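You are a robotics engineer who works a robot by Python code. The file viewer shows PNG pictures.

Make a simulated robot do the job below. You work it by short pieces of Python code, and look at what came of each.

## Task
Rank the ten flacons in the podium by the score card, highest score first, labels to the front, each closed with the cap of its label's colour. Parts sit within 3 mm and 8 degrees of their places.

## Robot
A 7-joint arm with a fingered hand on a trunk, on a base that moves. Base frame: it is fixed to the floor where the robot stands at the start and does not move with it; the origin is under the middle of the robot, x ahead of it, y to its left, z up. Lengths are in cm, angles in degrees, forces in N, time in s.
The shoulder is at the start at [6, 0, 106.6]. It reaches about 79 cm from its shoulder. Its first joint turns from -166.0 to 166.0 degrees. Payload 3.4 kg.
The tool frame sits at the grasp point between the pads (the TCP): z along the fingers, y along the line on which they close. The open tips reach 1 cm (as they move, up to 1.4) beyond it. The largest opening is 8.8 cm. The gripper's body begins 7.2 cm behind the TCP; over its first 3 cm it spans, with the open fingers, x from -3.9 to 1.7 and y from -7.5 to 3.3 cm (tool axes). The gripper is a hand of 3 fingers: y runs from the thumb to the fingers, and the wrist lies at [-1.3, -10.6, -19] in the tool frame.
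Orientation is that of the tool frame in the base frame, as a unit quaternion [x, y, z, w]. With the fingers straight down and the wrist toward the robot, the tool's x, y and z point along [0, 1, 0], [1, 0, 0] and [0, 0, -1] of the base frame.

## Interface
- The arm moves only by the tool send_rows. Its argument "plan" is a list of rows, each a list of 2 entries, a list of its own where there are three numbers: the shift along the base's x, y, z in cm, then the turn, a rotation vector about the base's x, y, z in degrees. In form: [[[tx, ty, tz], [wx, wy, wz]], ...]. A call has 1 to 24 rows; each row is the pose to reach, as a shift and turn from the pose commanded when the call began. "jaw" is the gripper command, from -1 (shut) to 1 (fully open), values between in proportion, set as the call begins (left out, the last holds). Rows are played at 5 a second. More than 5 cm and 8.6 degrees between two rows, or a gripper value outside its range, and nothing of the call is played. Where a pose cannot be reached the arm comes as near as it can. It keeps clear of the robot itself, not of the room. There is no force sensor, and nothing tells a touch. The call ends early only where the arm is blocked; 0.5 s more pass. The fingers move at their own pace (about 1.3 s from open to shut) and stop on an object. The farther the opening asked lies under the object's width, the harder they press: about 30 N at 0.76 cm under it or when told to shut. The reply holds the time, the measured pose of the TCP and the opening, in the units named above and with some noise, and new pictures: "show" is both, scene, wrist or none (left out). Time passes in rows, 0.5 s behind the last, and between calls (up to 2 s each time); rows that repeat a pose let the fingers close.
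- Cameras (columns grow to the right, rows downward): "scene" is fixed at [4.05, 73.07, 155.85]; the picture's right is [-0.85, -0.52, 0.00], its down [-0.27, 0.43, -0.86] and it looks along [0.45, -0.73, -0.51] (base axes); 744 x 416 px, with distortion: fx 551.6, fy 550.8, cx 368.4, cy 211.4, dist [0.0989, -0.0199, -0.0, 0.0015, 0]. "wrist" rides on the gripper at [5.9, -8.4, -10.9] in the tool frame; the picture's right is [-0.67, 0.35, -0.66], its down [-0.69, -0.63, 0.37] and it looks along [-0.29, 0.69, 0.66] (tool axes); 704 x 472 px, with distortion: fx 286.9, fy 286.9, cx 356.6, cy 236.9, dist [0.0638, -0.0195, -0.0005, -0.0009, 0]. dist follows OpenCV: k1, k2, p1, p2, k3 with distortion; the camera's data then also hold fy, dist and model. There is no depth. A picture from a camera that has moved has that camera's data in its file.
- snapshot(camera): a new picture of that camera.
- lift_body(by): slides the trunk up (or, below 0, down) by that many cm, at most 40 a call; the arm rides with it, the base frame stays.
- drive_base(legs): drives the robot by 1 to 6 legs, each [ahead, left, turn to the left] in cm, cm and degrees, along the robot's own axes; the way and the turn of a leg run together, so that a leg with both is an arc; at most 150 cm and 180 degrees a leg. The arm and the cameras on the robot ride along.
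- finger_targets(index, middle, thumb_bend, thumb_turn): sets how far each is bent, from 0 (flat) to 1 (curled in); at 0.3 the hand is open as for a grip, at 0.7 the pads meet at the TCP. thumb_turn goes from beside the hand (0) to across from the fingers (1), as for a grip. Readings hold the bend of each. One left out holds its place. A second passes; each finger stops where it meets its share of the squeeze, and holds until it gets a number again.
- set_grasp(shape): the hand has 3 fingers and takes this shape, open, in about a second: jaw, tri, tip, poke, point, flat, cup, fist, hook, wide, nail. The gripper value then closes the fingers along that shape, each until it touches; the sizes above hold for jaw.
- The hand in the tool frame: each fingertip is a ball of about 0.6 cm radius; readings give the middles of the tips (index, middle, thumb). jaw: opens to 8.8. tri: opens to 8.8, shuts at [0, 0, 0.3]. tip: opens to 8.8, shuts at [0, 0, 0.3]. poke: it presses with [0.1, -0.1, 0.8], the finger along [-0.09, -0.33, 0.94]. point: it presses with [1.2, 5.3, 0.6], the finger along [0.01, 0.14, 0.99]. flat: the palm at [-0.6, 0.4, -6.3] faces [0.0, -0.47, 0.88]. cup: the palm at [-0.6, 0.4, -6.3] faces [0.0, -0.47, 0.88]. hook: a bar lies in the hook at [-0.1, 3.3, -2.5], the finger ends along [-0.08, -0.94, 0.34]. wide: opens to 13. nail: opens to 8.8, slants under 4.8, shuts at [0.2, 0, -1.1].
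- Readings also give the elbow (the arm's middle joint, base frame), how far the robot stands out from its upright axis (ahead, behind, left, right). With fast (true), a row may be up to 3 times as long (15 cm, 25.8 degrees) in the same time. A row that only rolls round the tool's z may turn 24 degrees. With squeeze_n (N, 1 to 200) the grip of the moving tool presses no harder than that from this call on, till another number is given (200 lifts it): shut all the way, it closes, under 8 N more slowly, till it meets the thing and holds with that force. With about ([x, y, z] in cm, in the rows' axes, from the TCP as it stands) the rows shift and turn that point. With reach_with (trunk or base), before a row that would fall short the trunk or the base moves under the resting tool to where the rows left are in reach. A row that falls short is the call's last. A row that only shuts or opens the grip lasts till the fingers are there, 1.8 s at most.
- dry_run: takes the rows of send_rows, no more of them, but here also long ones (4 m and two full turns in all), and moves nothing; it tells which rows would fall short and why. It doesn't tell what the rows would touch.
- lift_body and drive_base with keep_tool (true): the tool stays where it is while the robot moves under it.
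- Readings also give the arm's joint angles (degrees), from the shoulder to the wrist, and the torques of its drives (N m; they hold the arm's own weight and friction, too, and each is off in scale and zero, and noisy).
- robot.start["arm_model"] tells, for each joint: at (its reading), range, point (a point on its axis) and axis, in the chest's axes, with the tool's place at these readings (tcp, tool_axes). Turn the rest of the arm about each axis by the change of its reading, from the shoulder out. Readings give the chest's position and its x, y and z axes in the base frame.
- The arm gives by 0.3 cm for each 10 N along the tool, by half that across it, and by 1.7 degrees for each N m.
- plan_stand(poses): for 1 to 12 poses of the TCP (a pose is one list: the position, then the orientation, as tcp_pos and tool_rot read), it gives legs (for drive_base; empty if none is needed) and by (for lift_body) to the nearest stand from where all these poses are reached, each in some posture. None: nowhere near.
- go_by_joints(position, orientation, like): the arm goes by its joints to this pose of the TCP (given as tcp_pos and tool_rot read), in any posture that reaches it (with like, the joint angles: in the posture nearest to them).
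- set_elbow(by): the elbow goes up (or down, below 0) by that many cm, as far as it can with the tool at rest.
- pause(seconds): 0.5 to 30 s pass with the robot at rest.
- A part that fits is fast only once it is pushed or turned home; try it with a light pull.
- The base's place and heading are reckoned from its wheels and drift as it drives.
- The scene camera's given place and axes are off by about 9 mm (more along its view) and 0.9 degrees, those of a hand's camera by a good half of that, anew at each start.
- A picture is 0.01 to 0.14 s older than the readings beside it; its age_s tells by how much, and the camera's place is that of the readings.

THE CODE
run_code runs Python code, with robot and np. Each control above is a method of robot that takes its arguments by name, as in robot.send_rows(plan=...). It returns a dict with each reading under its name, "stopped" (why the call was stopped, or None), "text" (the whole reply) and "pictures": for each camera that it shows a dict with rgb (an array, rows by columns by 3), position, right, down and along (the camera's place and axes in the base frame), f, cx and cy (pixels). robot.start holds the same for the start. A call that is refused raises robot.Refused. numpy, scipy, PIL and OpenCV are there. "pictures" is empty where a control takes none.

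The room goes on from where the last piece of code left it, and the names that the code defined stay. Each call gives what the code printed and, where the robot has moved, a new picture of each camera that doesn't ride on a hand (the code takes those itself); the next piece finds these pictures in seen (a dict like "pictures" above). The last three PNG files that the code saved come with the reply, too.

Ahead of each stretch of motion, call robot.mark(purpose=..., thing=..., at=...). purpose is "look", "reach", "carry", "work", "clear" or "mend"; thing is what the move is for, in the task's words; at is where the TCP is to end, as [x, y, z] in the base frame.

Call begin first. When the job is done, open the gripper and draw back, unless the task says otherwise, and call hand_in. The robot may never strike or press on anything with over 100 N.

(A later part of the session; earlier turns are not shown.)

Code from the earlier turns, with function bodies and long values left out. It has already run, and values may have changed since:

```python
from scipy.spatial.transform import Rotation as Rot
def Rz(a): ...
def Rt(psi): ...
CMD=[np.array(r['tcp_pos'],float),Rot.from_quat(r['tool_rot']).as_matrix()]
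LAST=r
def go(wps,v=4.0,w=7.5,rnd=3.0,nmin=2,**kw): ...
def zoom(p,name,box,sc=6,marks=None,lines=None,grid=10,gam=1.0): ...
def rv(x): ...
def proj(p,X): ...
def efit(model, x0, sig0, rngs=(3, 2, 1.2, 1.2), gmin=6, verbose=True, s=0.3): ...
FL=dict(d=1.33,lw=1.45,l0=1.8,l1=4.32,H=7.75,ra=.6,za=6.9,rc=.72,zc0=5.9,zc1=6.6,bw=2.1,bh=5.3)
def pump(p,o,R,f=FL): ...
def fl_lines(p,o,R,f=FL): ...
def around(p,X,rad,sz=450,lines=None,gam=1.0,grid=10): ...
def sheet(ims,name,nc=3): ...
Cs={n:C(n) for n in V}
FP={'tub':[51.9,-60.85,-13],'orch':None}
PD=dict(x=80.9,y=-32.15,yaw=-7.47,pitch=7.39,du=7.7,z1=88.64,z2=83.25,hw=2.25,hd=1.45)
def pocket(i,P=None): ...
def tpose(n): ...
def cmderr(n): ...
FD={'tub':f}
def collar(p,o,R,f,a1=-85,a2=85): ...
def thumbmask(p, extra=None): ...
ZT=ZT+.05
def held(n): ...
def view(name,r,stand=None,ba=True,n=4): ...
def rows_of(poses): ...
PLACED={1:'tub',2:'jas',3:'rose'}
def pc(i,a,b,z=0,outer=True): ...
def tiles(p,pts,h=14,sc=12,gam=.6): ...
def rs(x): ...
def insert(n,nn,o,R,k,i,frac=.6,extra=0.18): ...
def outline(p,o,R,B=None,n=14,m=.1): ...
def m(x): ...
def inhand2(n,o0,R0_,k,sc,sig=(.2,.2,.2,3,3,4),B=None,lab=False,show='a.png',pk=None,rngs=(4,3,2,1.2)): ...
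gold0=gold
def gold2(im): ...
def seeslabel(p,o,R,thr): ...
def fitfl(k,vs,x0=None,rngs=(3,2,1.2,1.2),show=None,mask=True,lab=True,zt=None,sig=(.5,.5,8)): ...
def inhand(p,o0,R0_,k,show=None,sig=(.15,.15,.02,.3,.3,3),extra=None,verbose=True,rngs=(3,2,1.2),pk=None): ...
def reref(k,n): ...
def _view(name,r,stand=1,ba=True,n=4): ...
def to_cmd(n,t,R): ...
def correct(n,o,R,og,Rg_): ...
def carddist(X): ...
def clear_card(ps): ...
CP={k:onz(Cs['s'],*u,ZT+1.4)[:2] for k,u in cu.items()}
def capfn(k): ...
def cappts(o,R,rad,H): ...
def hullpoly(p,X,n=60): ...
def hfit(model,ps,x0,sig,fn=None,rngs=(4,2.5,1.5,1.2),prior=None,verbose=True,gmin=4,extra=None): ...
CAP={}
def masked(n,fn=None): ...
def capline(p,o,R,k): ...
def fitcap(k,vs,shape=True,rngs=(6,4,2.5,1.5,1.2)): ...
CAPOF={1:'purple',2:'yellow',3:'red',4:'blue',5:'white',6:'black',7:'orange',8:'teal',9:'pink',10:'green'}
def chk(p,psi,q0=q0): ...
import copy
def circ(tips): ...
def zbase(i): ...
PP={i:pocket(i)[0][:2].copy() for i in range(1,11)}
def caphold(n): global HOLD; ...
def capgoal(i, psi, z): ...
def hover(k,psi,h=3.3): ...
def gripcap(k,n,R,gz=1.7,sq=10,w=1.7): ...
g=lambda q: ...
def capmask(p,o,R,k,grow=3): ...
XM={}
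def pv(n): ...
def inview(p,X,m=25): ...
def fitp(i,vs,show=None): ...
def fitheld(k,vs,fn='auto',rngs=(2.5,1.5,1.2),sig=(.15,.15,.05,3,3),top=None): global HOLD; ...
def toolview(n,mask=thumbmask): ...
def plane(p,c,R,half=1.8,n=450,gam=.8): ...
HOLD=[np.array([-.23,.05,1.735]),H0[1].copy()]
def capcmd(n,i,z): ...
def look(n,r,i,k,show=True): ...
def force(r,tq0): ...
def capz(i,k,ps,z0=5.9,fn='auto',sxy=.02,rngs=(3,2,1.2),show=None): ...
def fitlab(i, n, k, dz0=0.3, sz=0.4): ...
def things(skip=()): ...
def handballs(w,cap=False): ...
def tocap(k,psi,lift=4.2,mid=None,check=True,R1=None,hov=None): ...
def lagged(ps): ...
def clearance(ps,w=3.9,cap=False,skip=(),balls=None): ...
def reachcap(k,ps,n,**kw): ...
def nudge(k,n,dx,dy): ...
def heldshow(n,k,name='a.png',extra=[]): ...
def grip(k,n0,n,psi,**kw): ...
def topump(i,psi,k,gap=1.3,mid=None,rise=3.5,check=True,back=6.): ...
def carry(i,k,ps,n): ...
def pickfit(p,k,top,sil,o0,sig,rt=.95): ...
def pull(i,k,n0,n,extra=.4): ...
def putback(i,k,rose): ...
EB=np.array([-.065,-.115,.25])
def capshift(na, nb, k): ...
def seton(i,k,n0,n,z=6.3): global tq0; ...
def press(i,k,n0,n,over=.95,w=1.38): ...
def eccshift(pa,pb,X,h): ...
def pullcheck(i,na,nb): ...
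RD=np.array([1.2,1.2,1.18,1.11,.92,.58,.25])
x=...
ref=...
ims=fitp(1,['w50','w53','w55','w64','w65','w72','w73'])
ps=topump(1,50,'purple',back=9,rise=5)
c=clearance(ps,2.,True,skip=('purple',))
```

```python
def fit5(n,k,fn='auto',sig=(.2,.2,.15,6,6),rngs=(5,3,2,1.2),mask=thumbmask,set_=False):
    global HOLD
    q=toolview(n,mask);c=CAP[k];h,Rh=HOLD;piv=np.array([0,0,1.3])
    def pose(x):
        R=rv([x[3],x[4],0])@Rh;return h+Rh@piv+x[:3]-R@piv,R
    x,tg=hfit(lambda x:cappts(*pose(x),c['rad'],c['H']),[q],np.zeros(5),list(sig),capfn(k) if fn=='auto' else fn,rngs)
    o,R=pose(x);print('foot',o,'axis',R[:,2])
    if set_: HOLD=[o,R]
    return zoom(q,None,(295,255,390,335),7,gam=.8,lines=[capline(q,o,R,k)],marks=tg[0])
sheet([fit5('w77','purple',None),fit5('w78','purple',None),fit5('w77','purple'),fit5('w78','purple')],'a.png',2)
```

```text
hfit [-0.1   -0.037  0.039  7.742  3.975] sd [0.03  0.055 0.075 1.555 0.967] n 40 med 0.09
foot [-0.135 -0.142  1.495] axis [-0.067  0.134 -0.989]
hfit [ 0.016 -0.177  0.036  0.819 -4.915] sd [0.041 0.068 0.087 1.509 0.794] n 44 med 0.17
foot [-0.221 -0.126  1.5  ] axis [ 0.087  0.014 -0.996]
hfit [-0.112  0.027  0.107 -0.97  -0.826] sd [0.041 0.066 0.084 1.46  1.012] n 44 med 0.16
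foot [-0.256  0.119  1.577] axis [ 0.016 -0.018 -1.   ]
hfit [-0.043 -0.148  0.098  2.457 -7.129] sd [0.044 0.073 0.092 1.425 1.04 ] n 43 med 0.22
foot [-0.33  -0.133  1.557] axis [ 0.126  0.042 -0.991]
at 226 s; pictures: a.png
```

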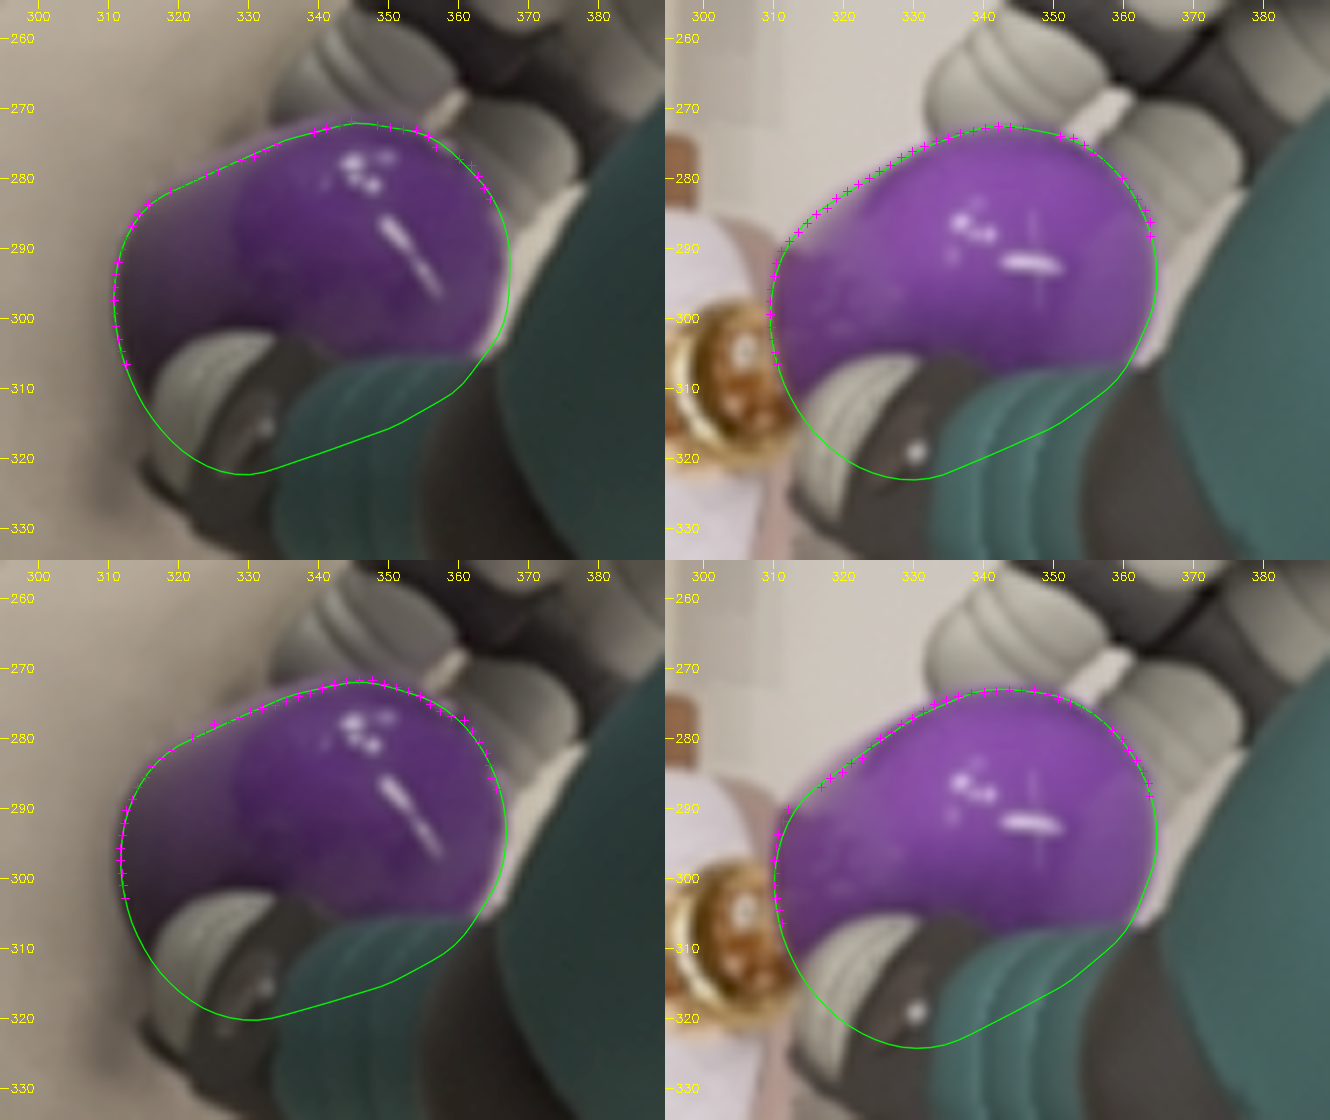

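```python
HOLD=[np.array([-.24,-.12,1.52]),rv([1.5,-5.5,0])@HOLD[1]];print(HOLD[1][:,2])
def capcmd(n,i,z):
    o,Rc=held(n);Ra=Rot.align_vectors([[0,0,1]],[Rc[:,2]])[0].as_matrix()
    return correct(n,o,Rc,np.r_[PP[i],zbase(i)+z],Ra@Rc)
tq0=np.array(LAST['joint torques'])
c1=capcmd('w78',1,8.35);c2=capcmd('w78',1,7.0);print(c1[0]-CMD[0],np.degrees(Rot.from_matrix(c1[1]@CMD[1].T).as_rotvec()))
print(clearance([c1,c2],2.,False))
r=go([c1,c2],v=.85,w=3,rnd=.3);print('F',force(r,tq0))
view('w79',r);print(held('w79')[0]-np.r_[PP[1],zbase(1)])
sheet([fit5('w78','purple'),fit5('w79','purple')],'a.png',2)
```

```text
[ 0.097  0.025 -0.995]
[ 0.127  0.065 -0.664] [4.605 3.072 0.099]
{'p1': 0.14, 'b1': 1.92, 'b2': 3.93, 'p2': 4.17, 'wall': 4.58, 'p6': 7.74}
t 227.8 tcp [83.08, -17.19, 96.1] err [ 0.034 -0.175  0.144] rerr [-0.051  0.04  -0.017] w 1.71 q [-1.5, 52.7, 32.8, 59.8, 3.3, 44.4, -41.2] 
   tips [[0.61, 1.42, 0.47], [-0.92, 1.42, 0.3], [-0.01, -1.73, 0.32]] tq [0.35, -13.42, 3.01, -4.58, 0.35, -0.33, 0.01] chestz 106.52
F -1.39565195553337
he [ 0.231 -0.285 -1.117  0.425 -0.141  0.381] +- [0.017 0.015 0.041 0.03  0.032 0.027] stand {0: array([-0.108, -0.156,  0.19 ]), 2: array([-0.042, -0.014, -0.03 ])} cost 163.78317008020554
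tips [[0.9, 0.6], [-2.5, -0.4], [-2.8, 1.2], [-0.8, 0.2], [-1.0, 0.7], [2.0, -1.2]]
w79 3 [ 0.025 -0.024 -0.037 -0.009 -0.064 -0.012]
ZT 80.146 pod 81.042 -31.864 -7.46
[-0.018 -0.09   7.056]
hfit [-0.032 -0.03  -0.012  0.092 -2.351] sd [0.046 0.075 0.095 1.504 1.105] n 41 med 0.22
foot [-0.325 -0.152  1.502] axis [ 0.138  0.027 -0.99 ]
hfit [-0.028 -0.02  -0.001 -0.428 -2.05 ] sd [0.042 0.068 0.087 1.384 0.785] n 44 med 0.17
foot [-0.315 -0.13   1.513] axis [ 0.133  0.018 -0.991]
at 228 s; pictures: scene, a.png
```

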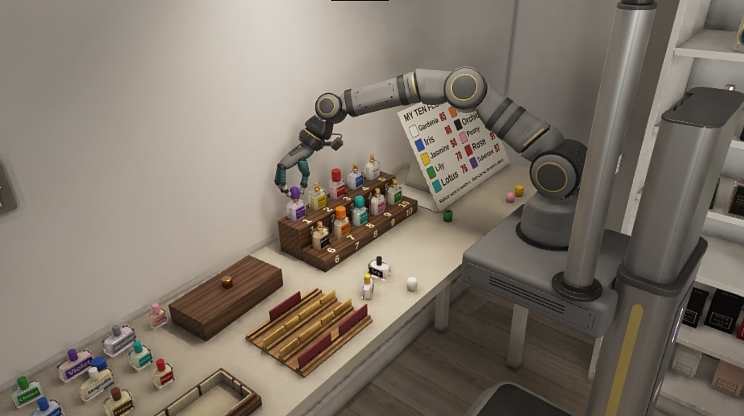

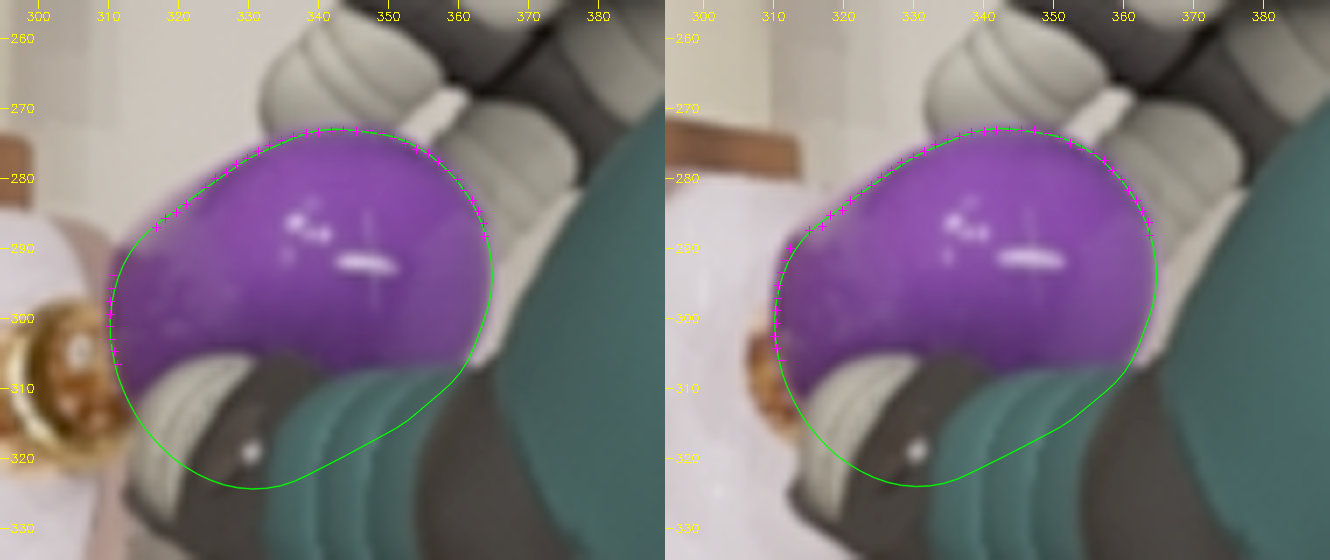

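```python
def m2(p):
    M=thumbmask(p).copy();M[270:289,305:332]=True;return M
Hs=copy.deepcopy(HOLD)
HOLD=[np.array([-.125,.07,1.47]),rv([-1.5,5.5,0])@Hs[1]]
a=fit5('w77','purple',None,sig=(.1,.1,.03,1,1));b=fit5('w79','purple',None,sig=(.2,.2,.05,4,4),mask=m2);c_=fit5('w78','purple',None,sig=(.2,.2,.05,4,4),mask=m2)
HOLD=Hs
p=Cs['w79'];of=np.r_[PP[1],zbase(1)]
im=p['rgb'].astype(float);ch=np.clip(128+(im[...,2]-im[...,1])*6-0,0,255).astype(np.uint8)
d=zoom(np.dstack([ch]*3),None,(295,255,390,335),7,lines=[(proj(p,l),(0,255,0)) for l in collar(p,of,np.eye(3),FD['tub'])])
sheet([a,b,c_,d],'a.png',2)
```

```text
hfit [-0.05  -0.083 -0.013  1.773  0.411] sd [0.014 0.021 0.027 0.744 0.655] n 40 med 0.28
foot [-0.166 -0.053  1.456] axis [-0.006  0.03  -1.   ]
hfit [ 0.01  -0.167  0.023 -0.952 -2.462] sd [0.023 0.036 0.045 1.267 0.974] n 31 med 0.12
foot [-0.171 -0.076  1.492] axis [ 0.045 -0.017 -0.999]
hfit [ 0.018 -0.176  0.024 -0.504 -3.443] sd [0.023 0.035 0.045 1.311 0.835] n 33 med 0.09
foot [-0.186 -0.094  1.491] axis [ 0.062 -0.01  -0.998]
at 228 s; pictures: a.png
```

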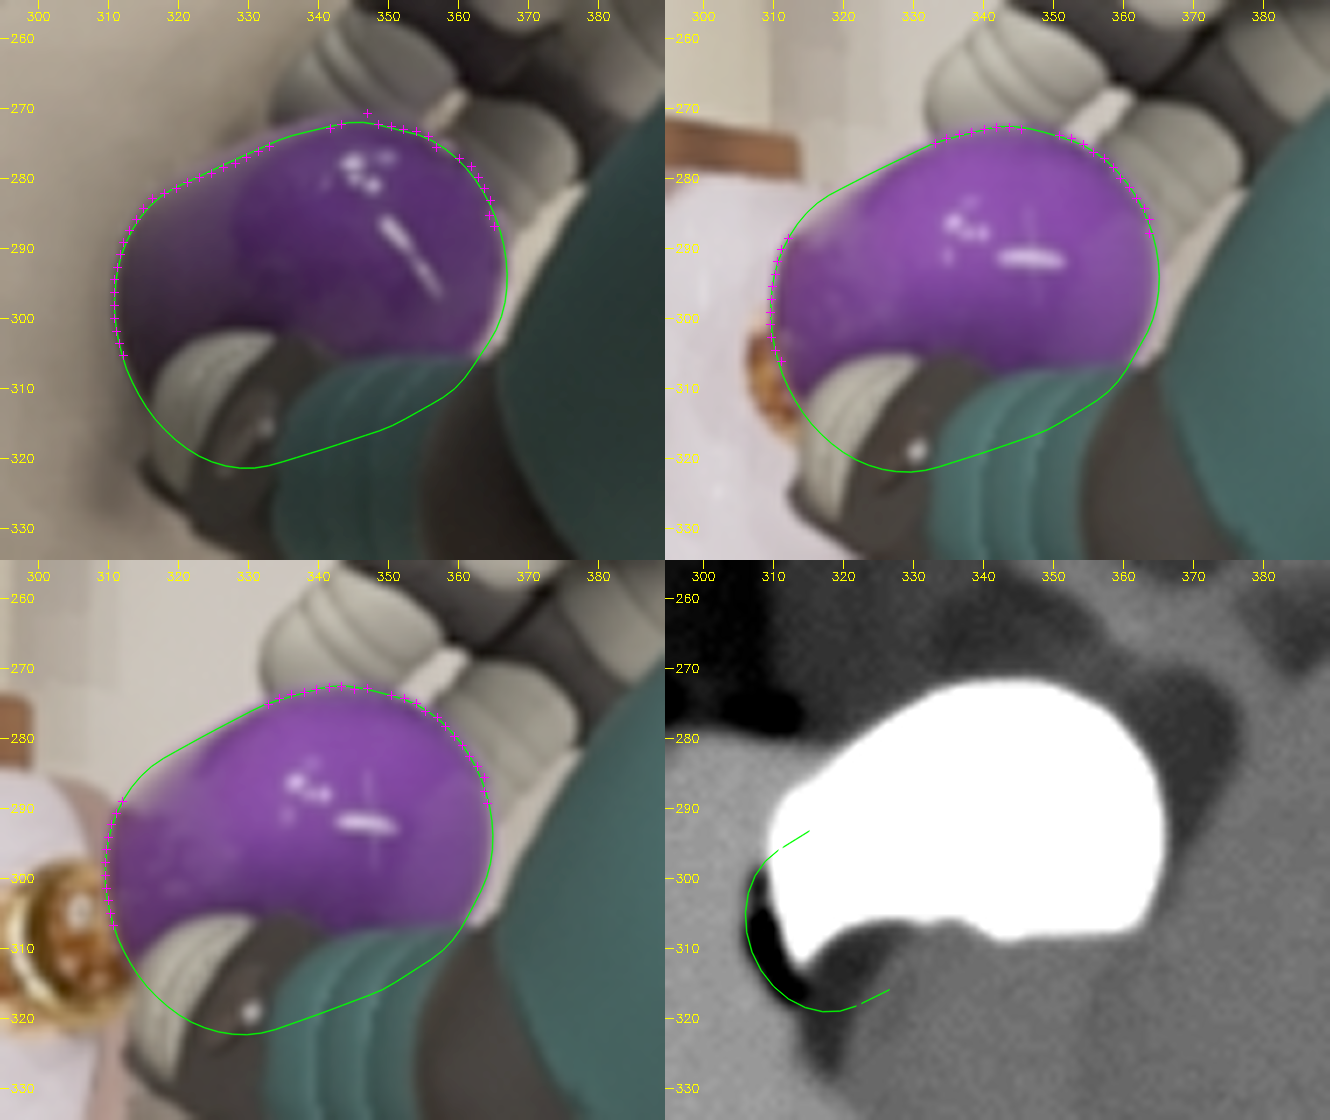

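```python
HOLD=[np.array([-.18,-.085,1.49]),rv([-1.5,5.5,0])@Hs[1]];HOLD[1]=rv([-.5,-3,0])@HOLD[1];print(HOLD[1][:,2])
o,Rc=held('w79');print(o-of,Rc[:,2],cmderr('w79'))
def relcmd(n,i,z,mix=.5):
    # step from the present command; the arm's error is taken to persist in part
    o,Rc=held(n);t,Rw=tpose(n);D=Rot.align_vectors([[0,0,1]],[Rc[:,2]])[0].as_matrix()
    tg=np.r_[PP[i],zbase(i)+z]+D@(t-o);e=mix*cmderr(n)[0]+(1-mix)*EB
    return tg-e,D@CMD[1]
c1=relcmd('w79',1,6.95);c2=relcmd('w79',1,6.3);print(c1[0]-CMD[0])
r=go([c1,c2],v=.35,w=2.5,rnd=.05);print('F',force(r,tq0))
view('w80',r);print(held('w80')[0]-of,cmderr('w80'))
sheet([zoom(Cs[m],None,(295,255,390,335),8,gam=.8,lines=[capline(toolview(m),*HOLD,'purple')]) for m in('w79','w80')],'a.png',2)
```

```text
[ 0.054 -0.009 -0.998]
[-0.04  -0.028  7.093] [ 0.008 -0.055  0.998] (array([-0.077, -0.185,  0.287]), array([ 0.112,  0.037, -0.07 ]))
[ 0.021  0.076 -0.13 ]
t 229.4 tcp [83.04, -16.92, 95.22] err [-0.026  0.02   0.044] rerr [-0.041  0.213 -0.056] w 1.72 q [-4.1, 52.9, 30.4, 59.1, 1.0, 44.4, -39.4] 
   tips [[0.61, 1.42, 0.47], [-0.92, 1.42, 0.3], [-0.03, -1.64, 0.2]] tq [-0.26, -12.61, 2.31, -5.06, 0.18, -0.34, 0.03] chestz 106.52
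F -0.4612120937464036
he [ 0.231 -0.284 -1.118  0.428 -0.14   0.381] +- [0.017 0.015 0.041 0.03  0.032 0.026] stand {0: array([-0.107, -0.156,  0.191]), 2: array([-0.042, -0.014, -0.03 ])} cost 164.309089139902
tips [[0.9, 0.6], [-2.5, -0.4], [-2.8, 1.2], [-0.8, 0.2], [-1.0, 0.7], [2.0, -1.2]]
w80 3 [0.004 0.009 0.031 0.005 0.034 0.002]
ZT 80.146 pod 81.041 -31.864 -7.46
[ 0.024 -0.062  6.204] (array([-0.042, -0.209,  0.172]), array([-0.007,  0.226, -0.049]))
at 229 s; pictures: scene, a.png
```

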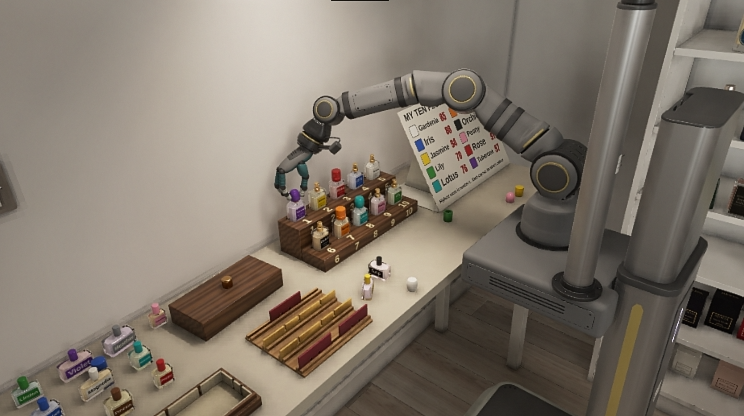

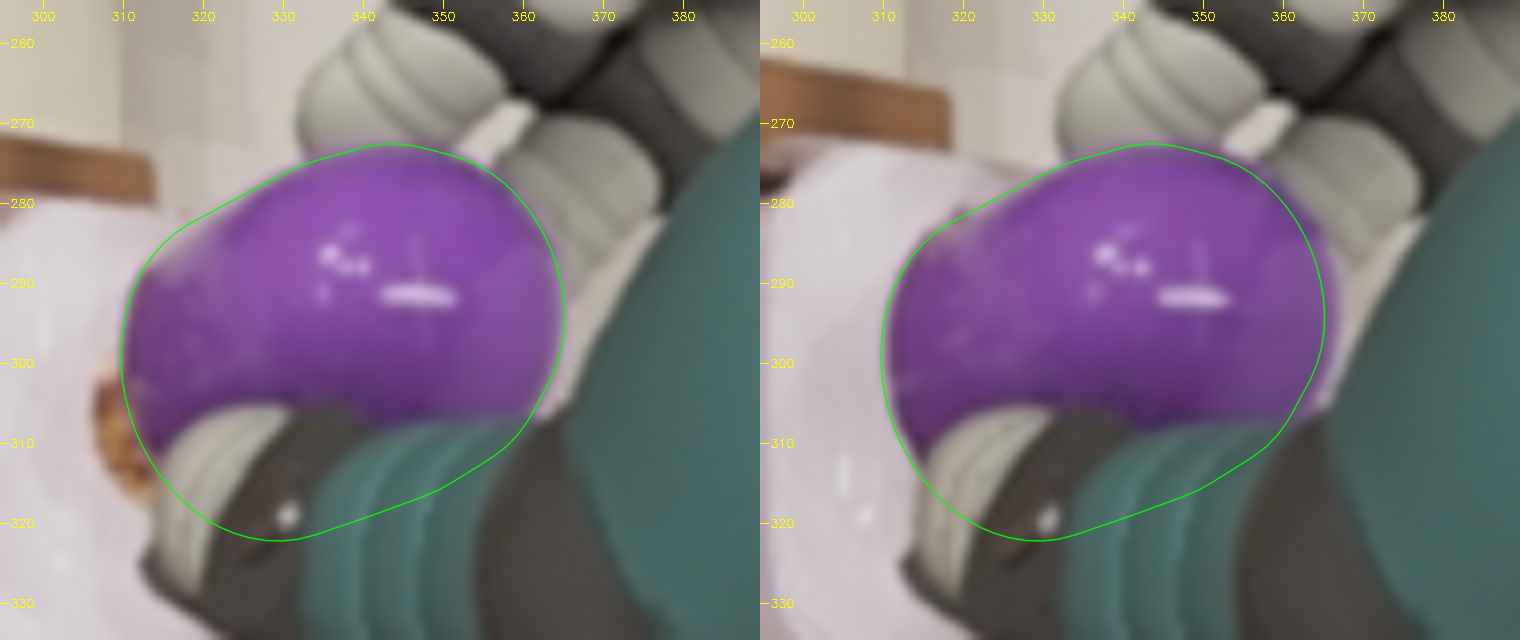

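```python
F_,x=press(1,'purple','w80','w81',w=1.25)
if F_>10 and x[2]<6.2:
    d=pull(1,'purple','w81','w82',.4);pullcheck(1,'w81','w82')
```

```text
t 230.8 tcp [83.02, -16.96, 94.83] err [-0.046 -0.02   0.909] rerr [ 0.272 -0.267 -0.069] w 1.61 q [-3.9, 53.1, 30.5, 59.9, 1.1, 43.0, -39.8] 
   tips [[0.56, 1.19, 0.27], [-1.0, 1.2, 0.24], [0.08, -1.6, 0.17]] tq [0.97, -7.33, 0.04, -1.29, -0.58, 0.22, -0.15] chestz 106.62
F 9.665311321484685
he [ 0.233 -0.282 -1.114  0.432 -0.139  0.387] +- [0.017 0.015 0.041 0.03  0.032 0.026] stand {0: array([-0.109, -0.156,  0.194]), 2: array([-0.039, -0.013, -0.032])} cost 166.48753163473106
tips [[1.0, 0.6], [-2.4, -0.4], [-2.8, 1.2], [-0.8, 0.2], [-1.0, 0.8], [2.1, -1.1]]
w81 3 [-0.091 -0.002  0.003 -0.002  0.072  0.012]
ZT 80.139 pod 81.045 -31.864 -7.47
(array([-0.101, -0.166,  0.963]), array([ 0.178, -0.193, -0.118]))
hfit [ 0.004 -0.004  5.954 -0.024] sd [0.019 0.012 0.026 0.011] n 26 med 0.13
at 231 s; pictures: scene, b.png
```

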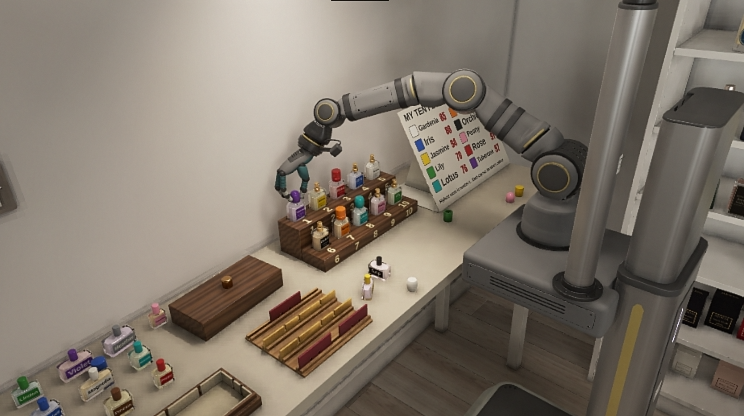

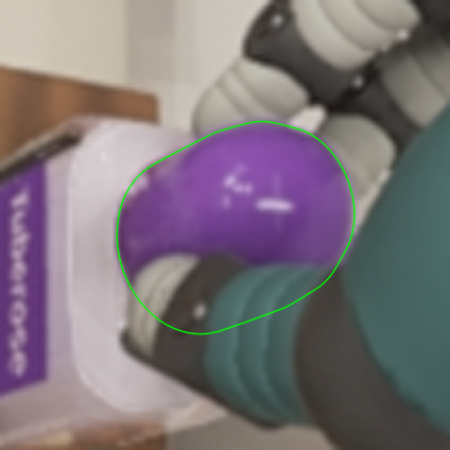

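```python
d=pull(1,'purple','w81','w82',.4);pullcheck(1,'w81','w82')
```

```text
t 232.2 tcp [83.11, -17.09, 95.4] err [ 0.044 -0.15   0.215] rerr [ 0.027  0.066 -0.059] w 1.52 q [-4.0, 52.6, 30.4, 59.3, 1.0, 44.3, -39.4] 
   tips [[0.54, 1.31, 0.36], [-0.84, 1.31, 0.33], [0.15, -1.46, 0.17]] tq [-0.04, -13.75, 2.77, -5.28, 0.3, -0.29, 0.05] chestz 106.61
F -2.1627660589892015
he [ 0.233 -0.284 -1.122  0.436 -0.139  0.382] +- [0.017 0.015 0.041 0.03  0.032 0.026] stand {0: array([-0.12 , -0.162,  0.2  ]), 2: array([-0.038, -0.009, -0.034])} cost 171.94167485774034
tips [[1.0, 0.6], [-2.4, -0.4], [-2.8, 1.2], [-0.8, 0.2], [-1.0, 0.7], [2.0, -1.2]]
w82 3 [-0.014 -0.142  0.007 -0.068  0.046  0.044]
ZT 80.142 pod 81.046 -31.859 -7.46
rise of tool [ 0.05  -0.047  0.519]
fit [ 82.864 -17.226  -5.308   0.373] 
  sd [0.03  0.015 0.345 0.06 ] n 39 / 40 med 0.14
fit [ 82.841 -17.253  -5.822   0.841] 
  sd [0.037 0.02  0.419 0.071] n 36 / 40 med 0.16
flacon rose [-0.023 -0.027 -0.514  0.467]
1 {'number': (-0.032, 0.996), 'label': (0.362, 0.954), 'cap': (0.504, 0.898)}
at 232 s; pictures: scene, a.png
```

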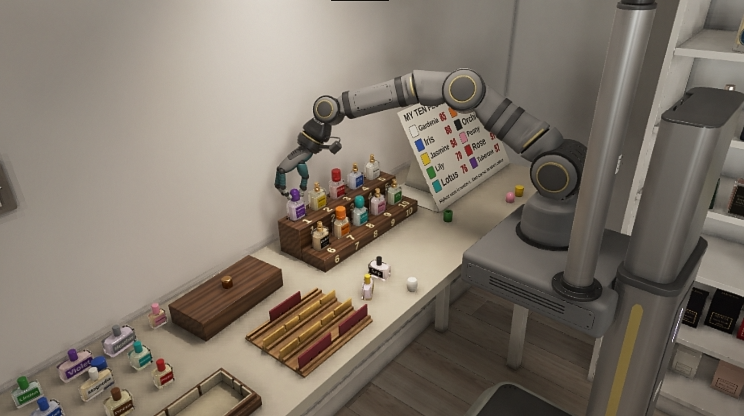

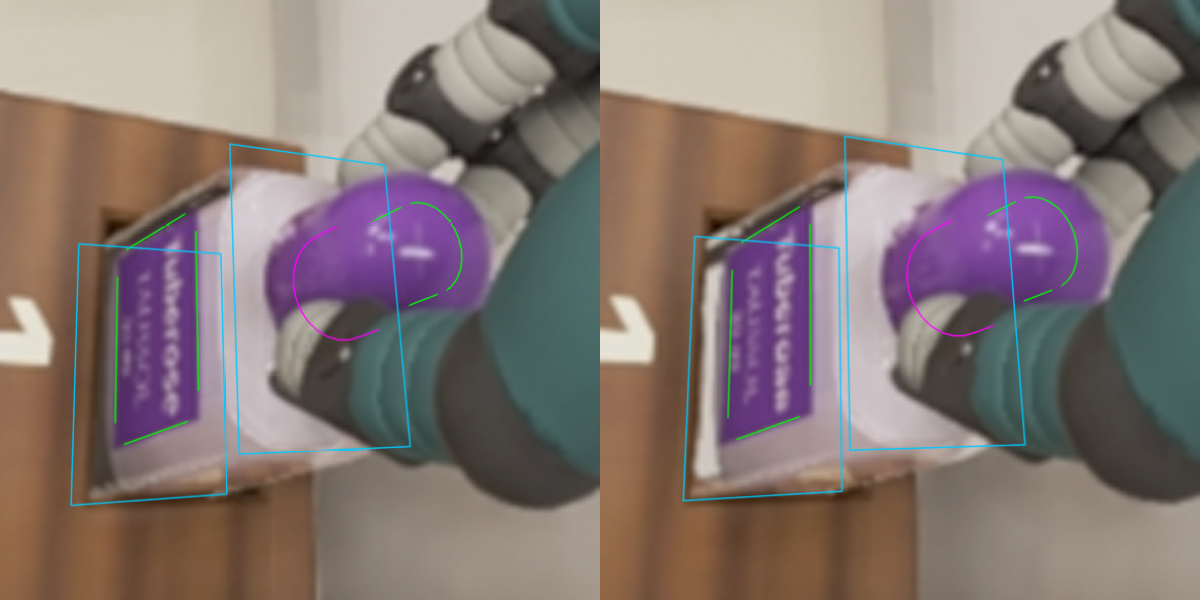

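```python
putback(1,'purple',.47)
for psi in (-12,):
    ps=tocap('white',psi)
    end=(np.r_[CP['white'],ZT+1.4],Rt(psi));print(robot.dry_run(plan=rows_of(ps[-20:]+[end]))['text'])
```

```text
t 233.3 tcp [83.12, -16.99, 94.95] err [ 0.054 -0.05   0.435] rerr [ 0.096 -0.081 -0.063] w 1.62 q [-4.0, 53.0, 30.4, 59.8, 1.1, 43.5, -39.7] 
   tips [[0.54, 1.31, 0.36], [-0.91, 1.19, 0.23], [0.1, -1.64, 0.17]] tq [0.06, -10.68, 1.49, -2.99, -0.1, -0.16, -0.01] chestz 106.65
F 3.753413869902777
rows 13 {'p1': 0.49, 'b1': 0.55, 'tulip': 1.59, 'white': 1.76, 'b2': 2.73, 'p2': 3.37}
every row is in reach
fingertips at the last pose, as now bent (base frame): [[52.6, -16.2, 84.9], [52.3, -17.6, 84.9], [47.4, -15.6, 85.0]]
every row is in reach
fingertips at the last pose, as now bent (base frame): [[52.6, -16.4, 81.3], [52.3, -17.8, 81.3], [47.4, -15.8, 81.4]]
at 235 s; pictures: scene
```

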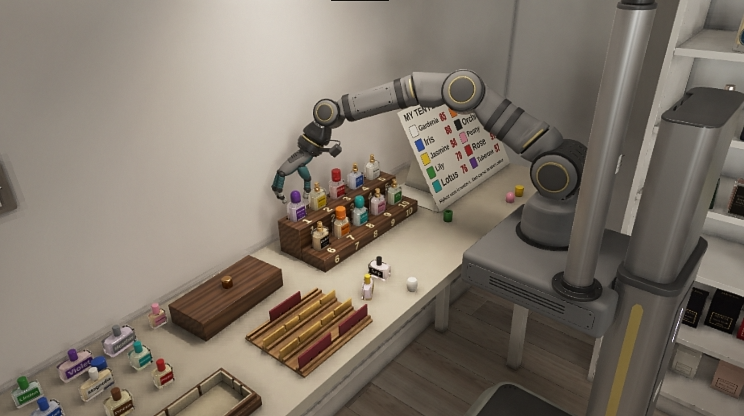

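```python
ps=tocap('white',-12,mid=[(np.array([57.5,-16.5,92.]),Rt(2))],check=False)
reachcap('white',ps,'w83')
```

```text
rows 13 {'p1': 0.49, 'b1': 0.55, 'white': 1.76, 'tulip': 1.78, 'b2': 2.73, 'p2': 3.37}
t 238.6 tcp [50.19, -16.06, 85.27] err [0.107 0.06  0.128] rerr [-0.017 -0.161  0.071] w 3.78 q [-75.7, 14.4, -7.5, 140.8, -71.7, 35.4, 137.2] 
   tips [[0.5, 2.58, 0.3], [-0.94, 2.45, 0.27], [-0.02, -2.64, 0.28]] tq [0.15, -5.76, 0.01, -3.17, -0.1, 0.33, 0.0] chestz 106.69
he [ 0.236 -0.287 -1.119  0.432 -0.142  0.376] +- [0.017 0.015 0.041 0.03  0.032 0.025] stand {0: array([-0.119, -0.164,  0.197]), 2: array([-0.042, -0.008, -0.03 ])} cost 173.62529650572483
tips [[1.0, 0.7], [-2.4, -0.4], [-2.7, 1.2], [-0.7, 0.2], [-0.9, 0.7], [2.1, -1.2]]
w83 5 [ 0.02   0.04   0.027 -0.041 -0.047  0.079]
ZT 80.140 pod 81.042 -31.855 -7.45
(array([-0.012, -0.045,  0.209]), array([ 0.015, -0.302,  0.127]))
at 239 s; pictures: scene, a.png, w.png
```

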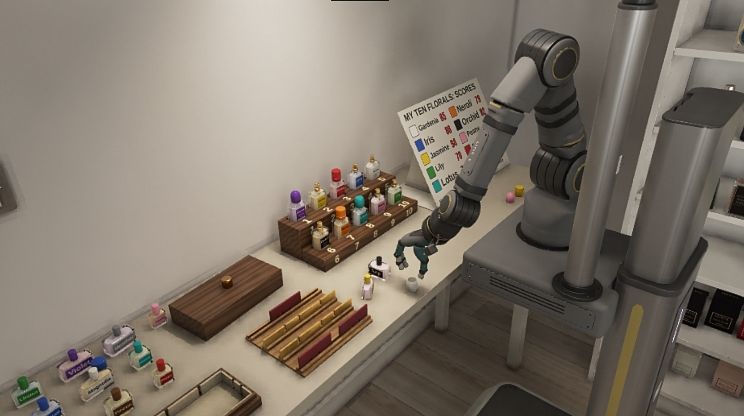

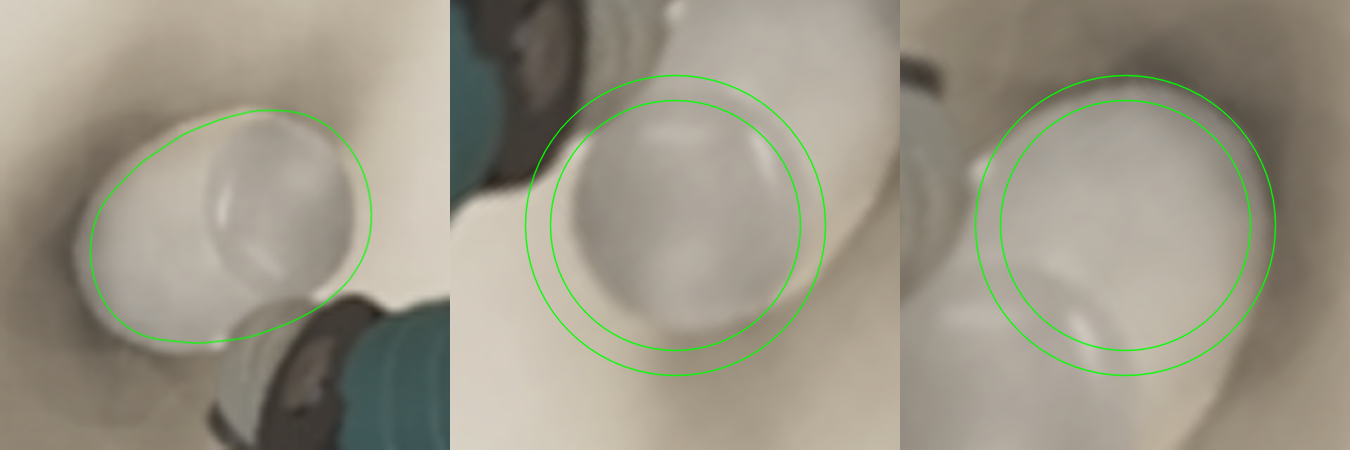

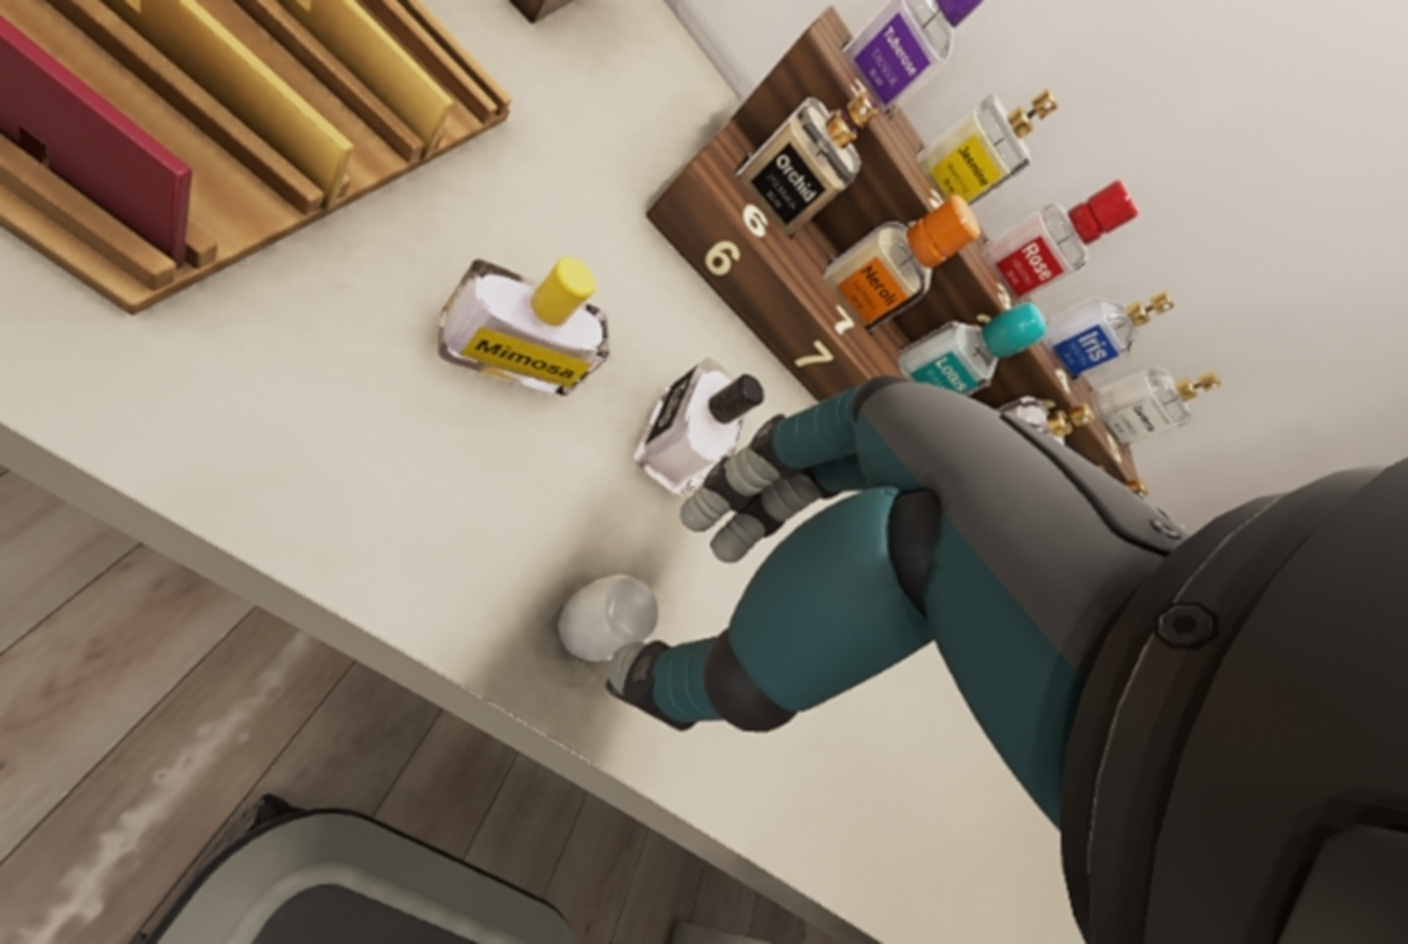

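```python
p=Cs['w83']
ims=[around(p,np.r_[PP[i],zbase(i)+6.5],3,450,gam=.8,grid=0) for i in(7,8,3,2)]+[around(p,np.r_[PP[i],zbase(i)+6.5],3,450,[capline(p,np.r_[PP[i],zbase(i)+5.9],np.eye(3),CAPOF[i])]+fl_lines(p,np.r_[PP[i],zbase(i)],Rz(-7.5)),gam=.8,grid=0) for i in(7,8,3,2)]
sheet(ims,'a.png',4)
```

```text
at 239 s; pictures: a.png
```

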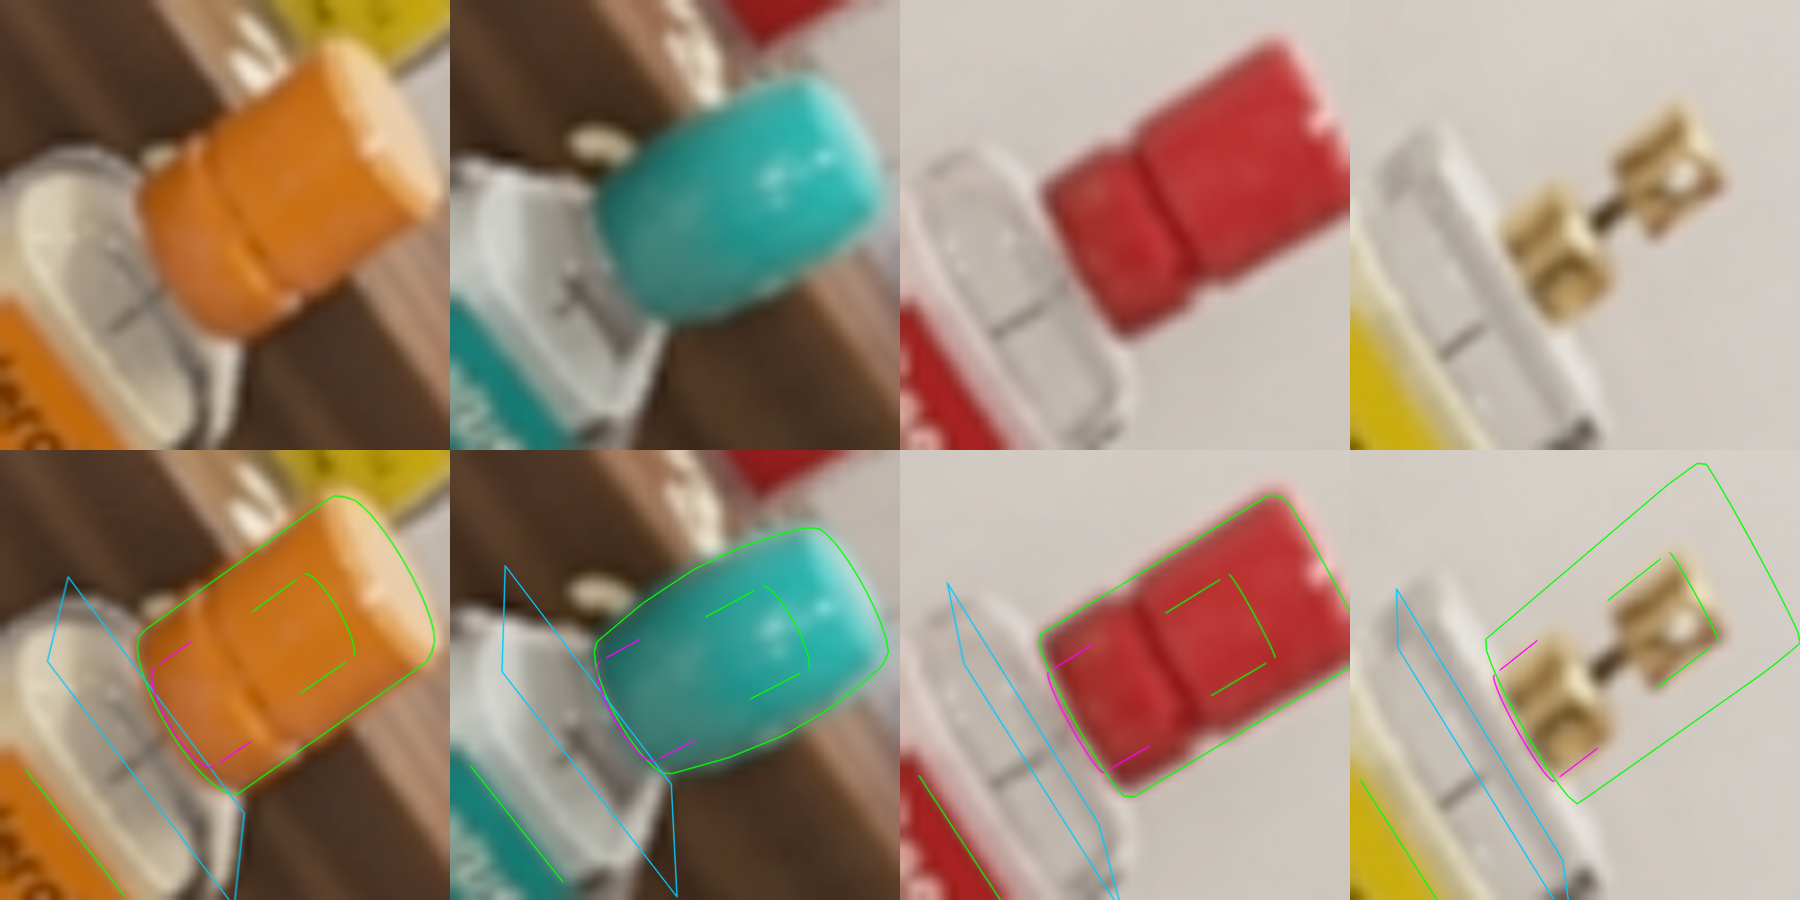

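```python
nudge('white','w83',.12,-.12);CAP['white']=copy.deepcopy(CAP['teal'])
ref=heldshow.__globals__['around'](Cs['w83'],np.r_[CP['white'],ZT+1.4],2.6,450,[capline(Cs['w83'],np.r_[CP['white'],ZT],np.eye(3),'white')],gam=.8,grid=0)
grip('white','w83','w84',-12,gz=1.7,w=1.65)
HOLD[0][0]+=.17;heldshow('w84','white','a.png',[ref])
ims=fitp(5,['w49','w53','w55','w83','w84','w72','w73']);sheet(ims,'b.png',4)
```

```text
t 241.3 tcp [50.12, -16.07, 81.69] err [ 0.143 -0.074  0.09 ] rerr [-0.011 -0.222  0.122] w 1.98 q [-77.0, 23.4, -8.4, 139.4, -80.8, 32.6, 149.8] 
   tips [[0.44, 1.5, 0.36], [-1.04, 1.49, 0.33], [0.02, -1.65, 0.28]] tq [-0.03, -6.97, -0.32, -2.27, -0.11, 0.38, 0.03] chestz 106.69
he [ 0.239 -0.287 -1.118  0.429 -0.144  0.375] +- [0.017 0.015 0.041 0.029 0.032 0.025] stand {0: array([-0.125, -0.165,  0.199]), 2: array([-0.036, -0.005, -0.032])} cost 176.30451937835278
tips [[1.0, 0.7], [-2.4, -0.3], [-2.7, 1.3], [-0.7, 0.3], [-0.9, 0.8], [2.1, -1.1]]
w84 5 [ 0.039 -0.019  0.068 -0.037 -0.087  0.005]
ZT 80.136 pod 81.047 -31.851 -7.45
(array([-0.051,  0.003,  0.111]), array([-0.007, -0.276,  0.065])) (array([-0.29 , -0.006]), np.float64(1.6732555664650441), array([ 64.139, 116.635, -79.328])) [0.62, 0.62, 0.61, 1.0]
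HOLD [-0.291 -0.011  1.574] [  0.216  -0.01  -11.986]
fit [ 78.526 -46.987 -15.634   1.657   4.378   1.438   1.344   7.8  ] 
  sd [0.102 0.049 1.761 0.014 0.006 0.026 0.02  0.02 ] n 34 / 78 med 0.07
5 gard off pocket centre [-0.536 -0.547] yaw -8.181972683444844
at 241 s; pictures: scene, a.png, b.png
```

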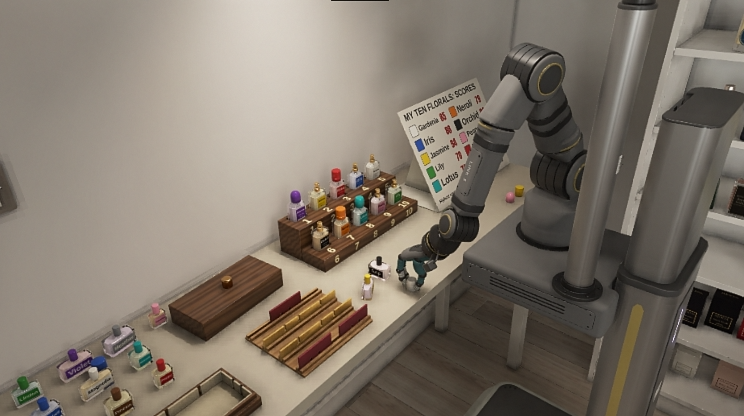

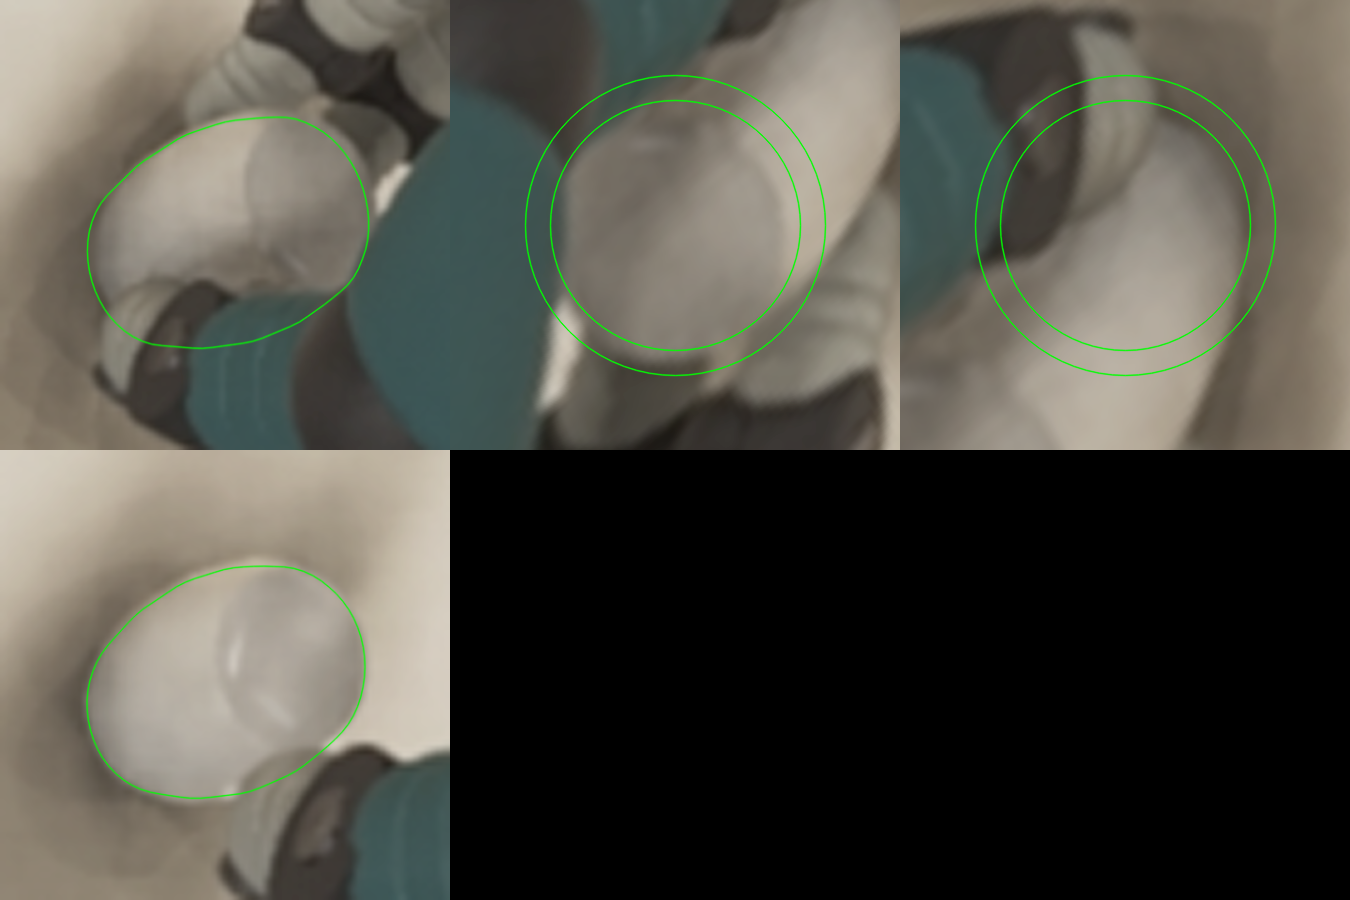

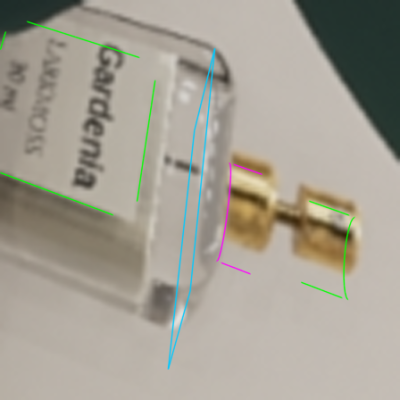

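```python
def fitpump(i,vs,x0=None,rngs=(4,2.5,1.5,1.2),usemask=False):
    x0=pocket(i)[0][:2] if x0 is None else x0;f=dict(FL);f['H']=7.82
    ps=[pv(n) if usemask or n in XM else dict(Cs[n]) for n in vs]
    def m(x):
        o=np.r_[x[:2],zbase(i)+x[2]];return [(p,l,dict(fn=gold0 if PLACED[i] in('orch','ner') else gold2)) for p in ps for l in pump(p,o,np.eye(3),f)+collar(p,o,np.eye(3),f)]
    x=efit(m,np.r_[x0,0],[.2,.2,.04],rngs=rngs);o=np.r_[x[:2],zbase(i)+x[2]];PP[i]=x[:2].copy()
    print(i,'off centre',(o-pocket(i)[0])[:2]@pocket(i)[1][:2,:2])
    return [around(p,o+[0,0,6.5],2.2,360,[(proj(p,l),(0,255,0)) for l in pump(p,o,np.eye(3),f)+collar(p,o,np.eye(3),f)],grid=0) for p in ps]
FD['gard']=dict(FD['lily']);FP['gard']=np.r_[pocket(5)[0][:2],PD['yaw']]
ims=fitpump(5,['w49','w53','w55','w83','w84']);sheet(ims,'b.png',5);FP['gard'][:2]=PP[5]
sheet([zoom(Cs[m],None,(295,255,390,335),8,gam=.8) for m in('w63','w84')],'a.png',2)
```

```text
fit [ 78.878 -46.504   0.083] 
  sd [0.014 0.005 0.003] n 151 / 240 med 0.27
5 off centre [-0.251 -0.022]
at 241 s; pictures: b.png, a.png
```

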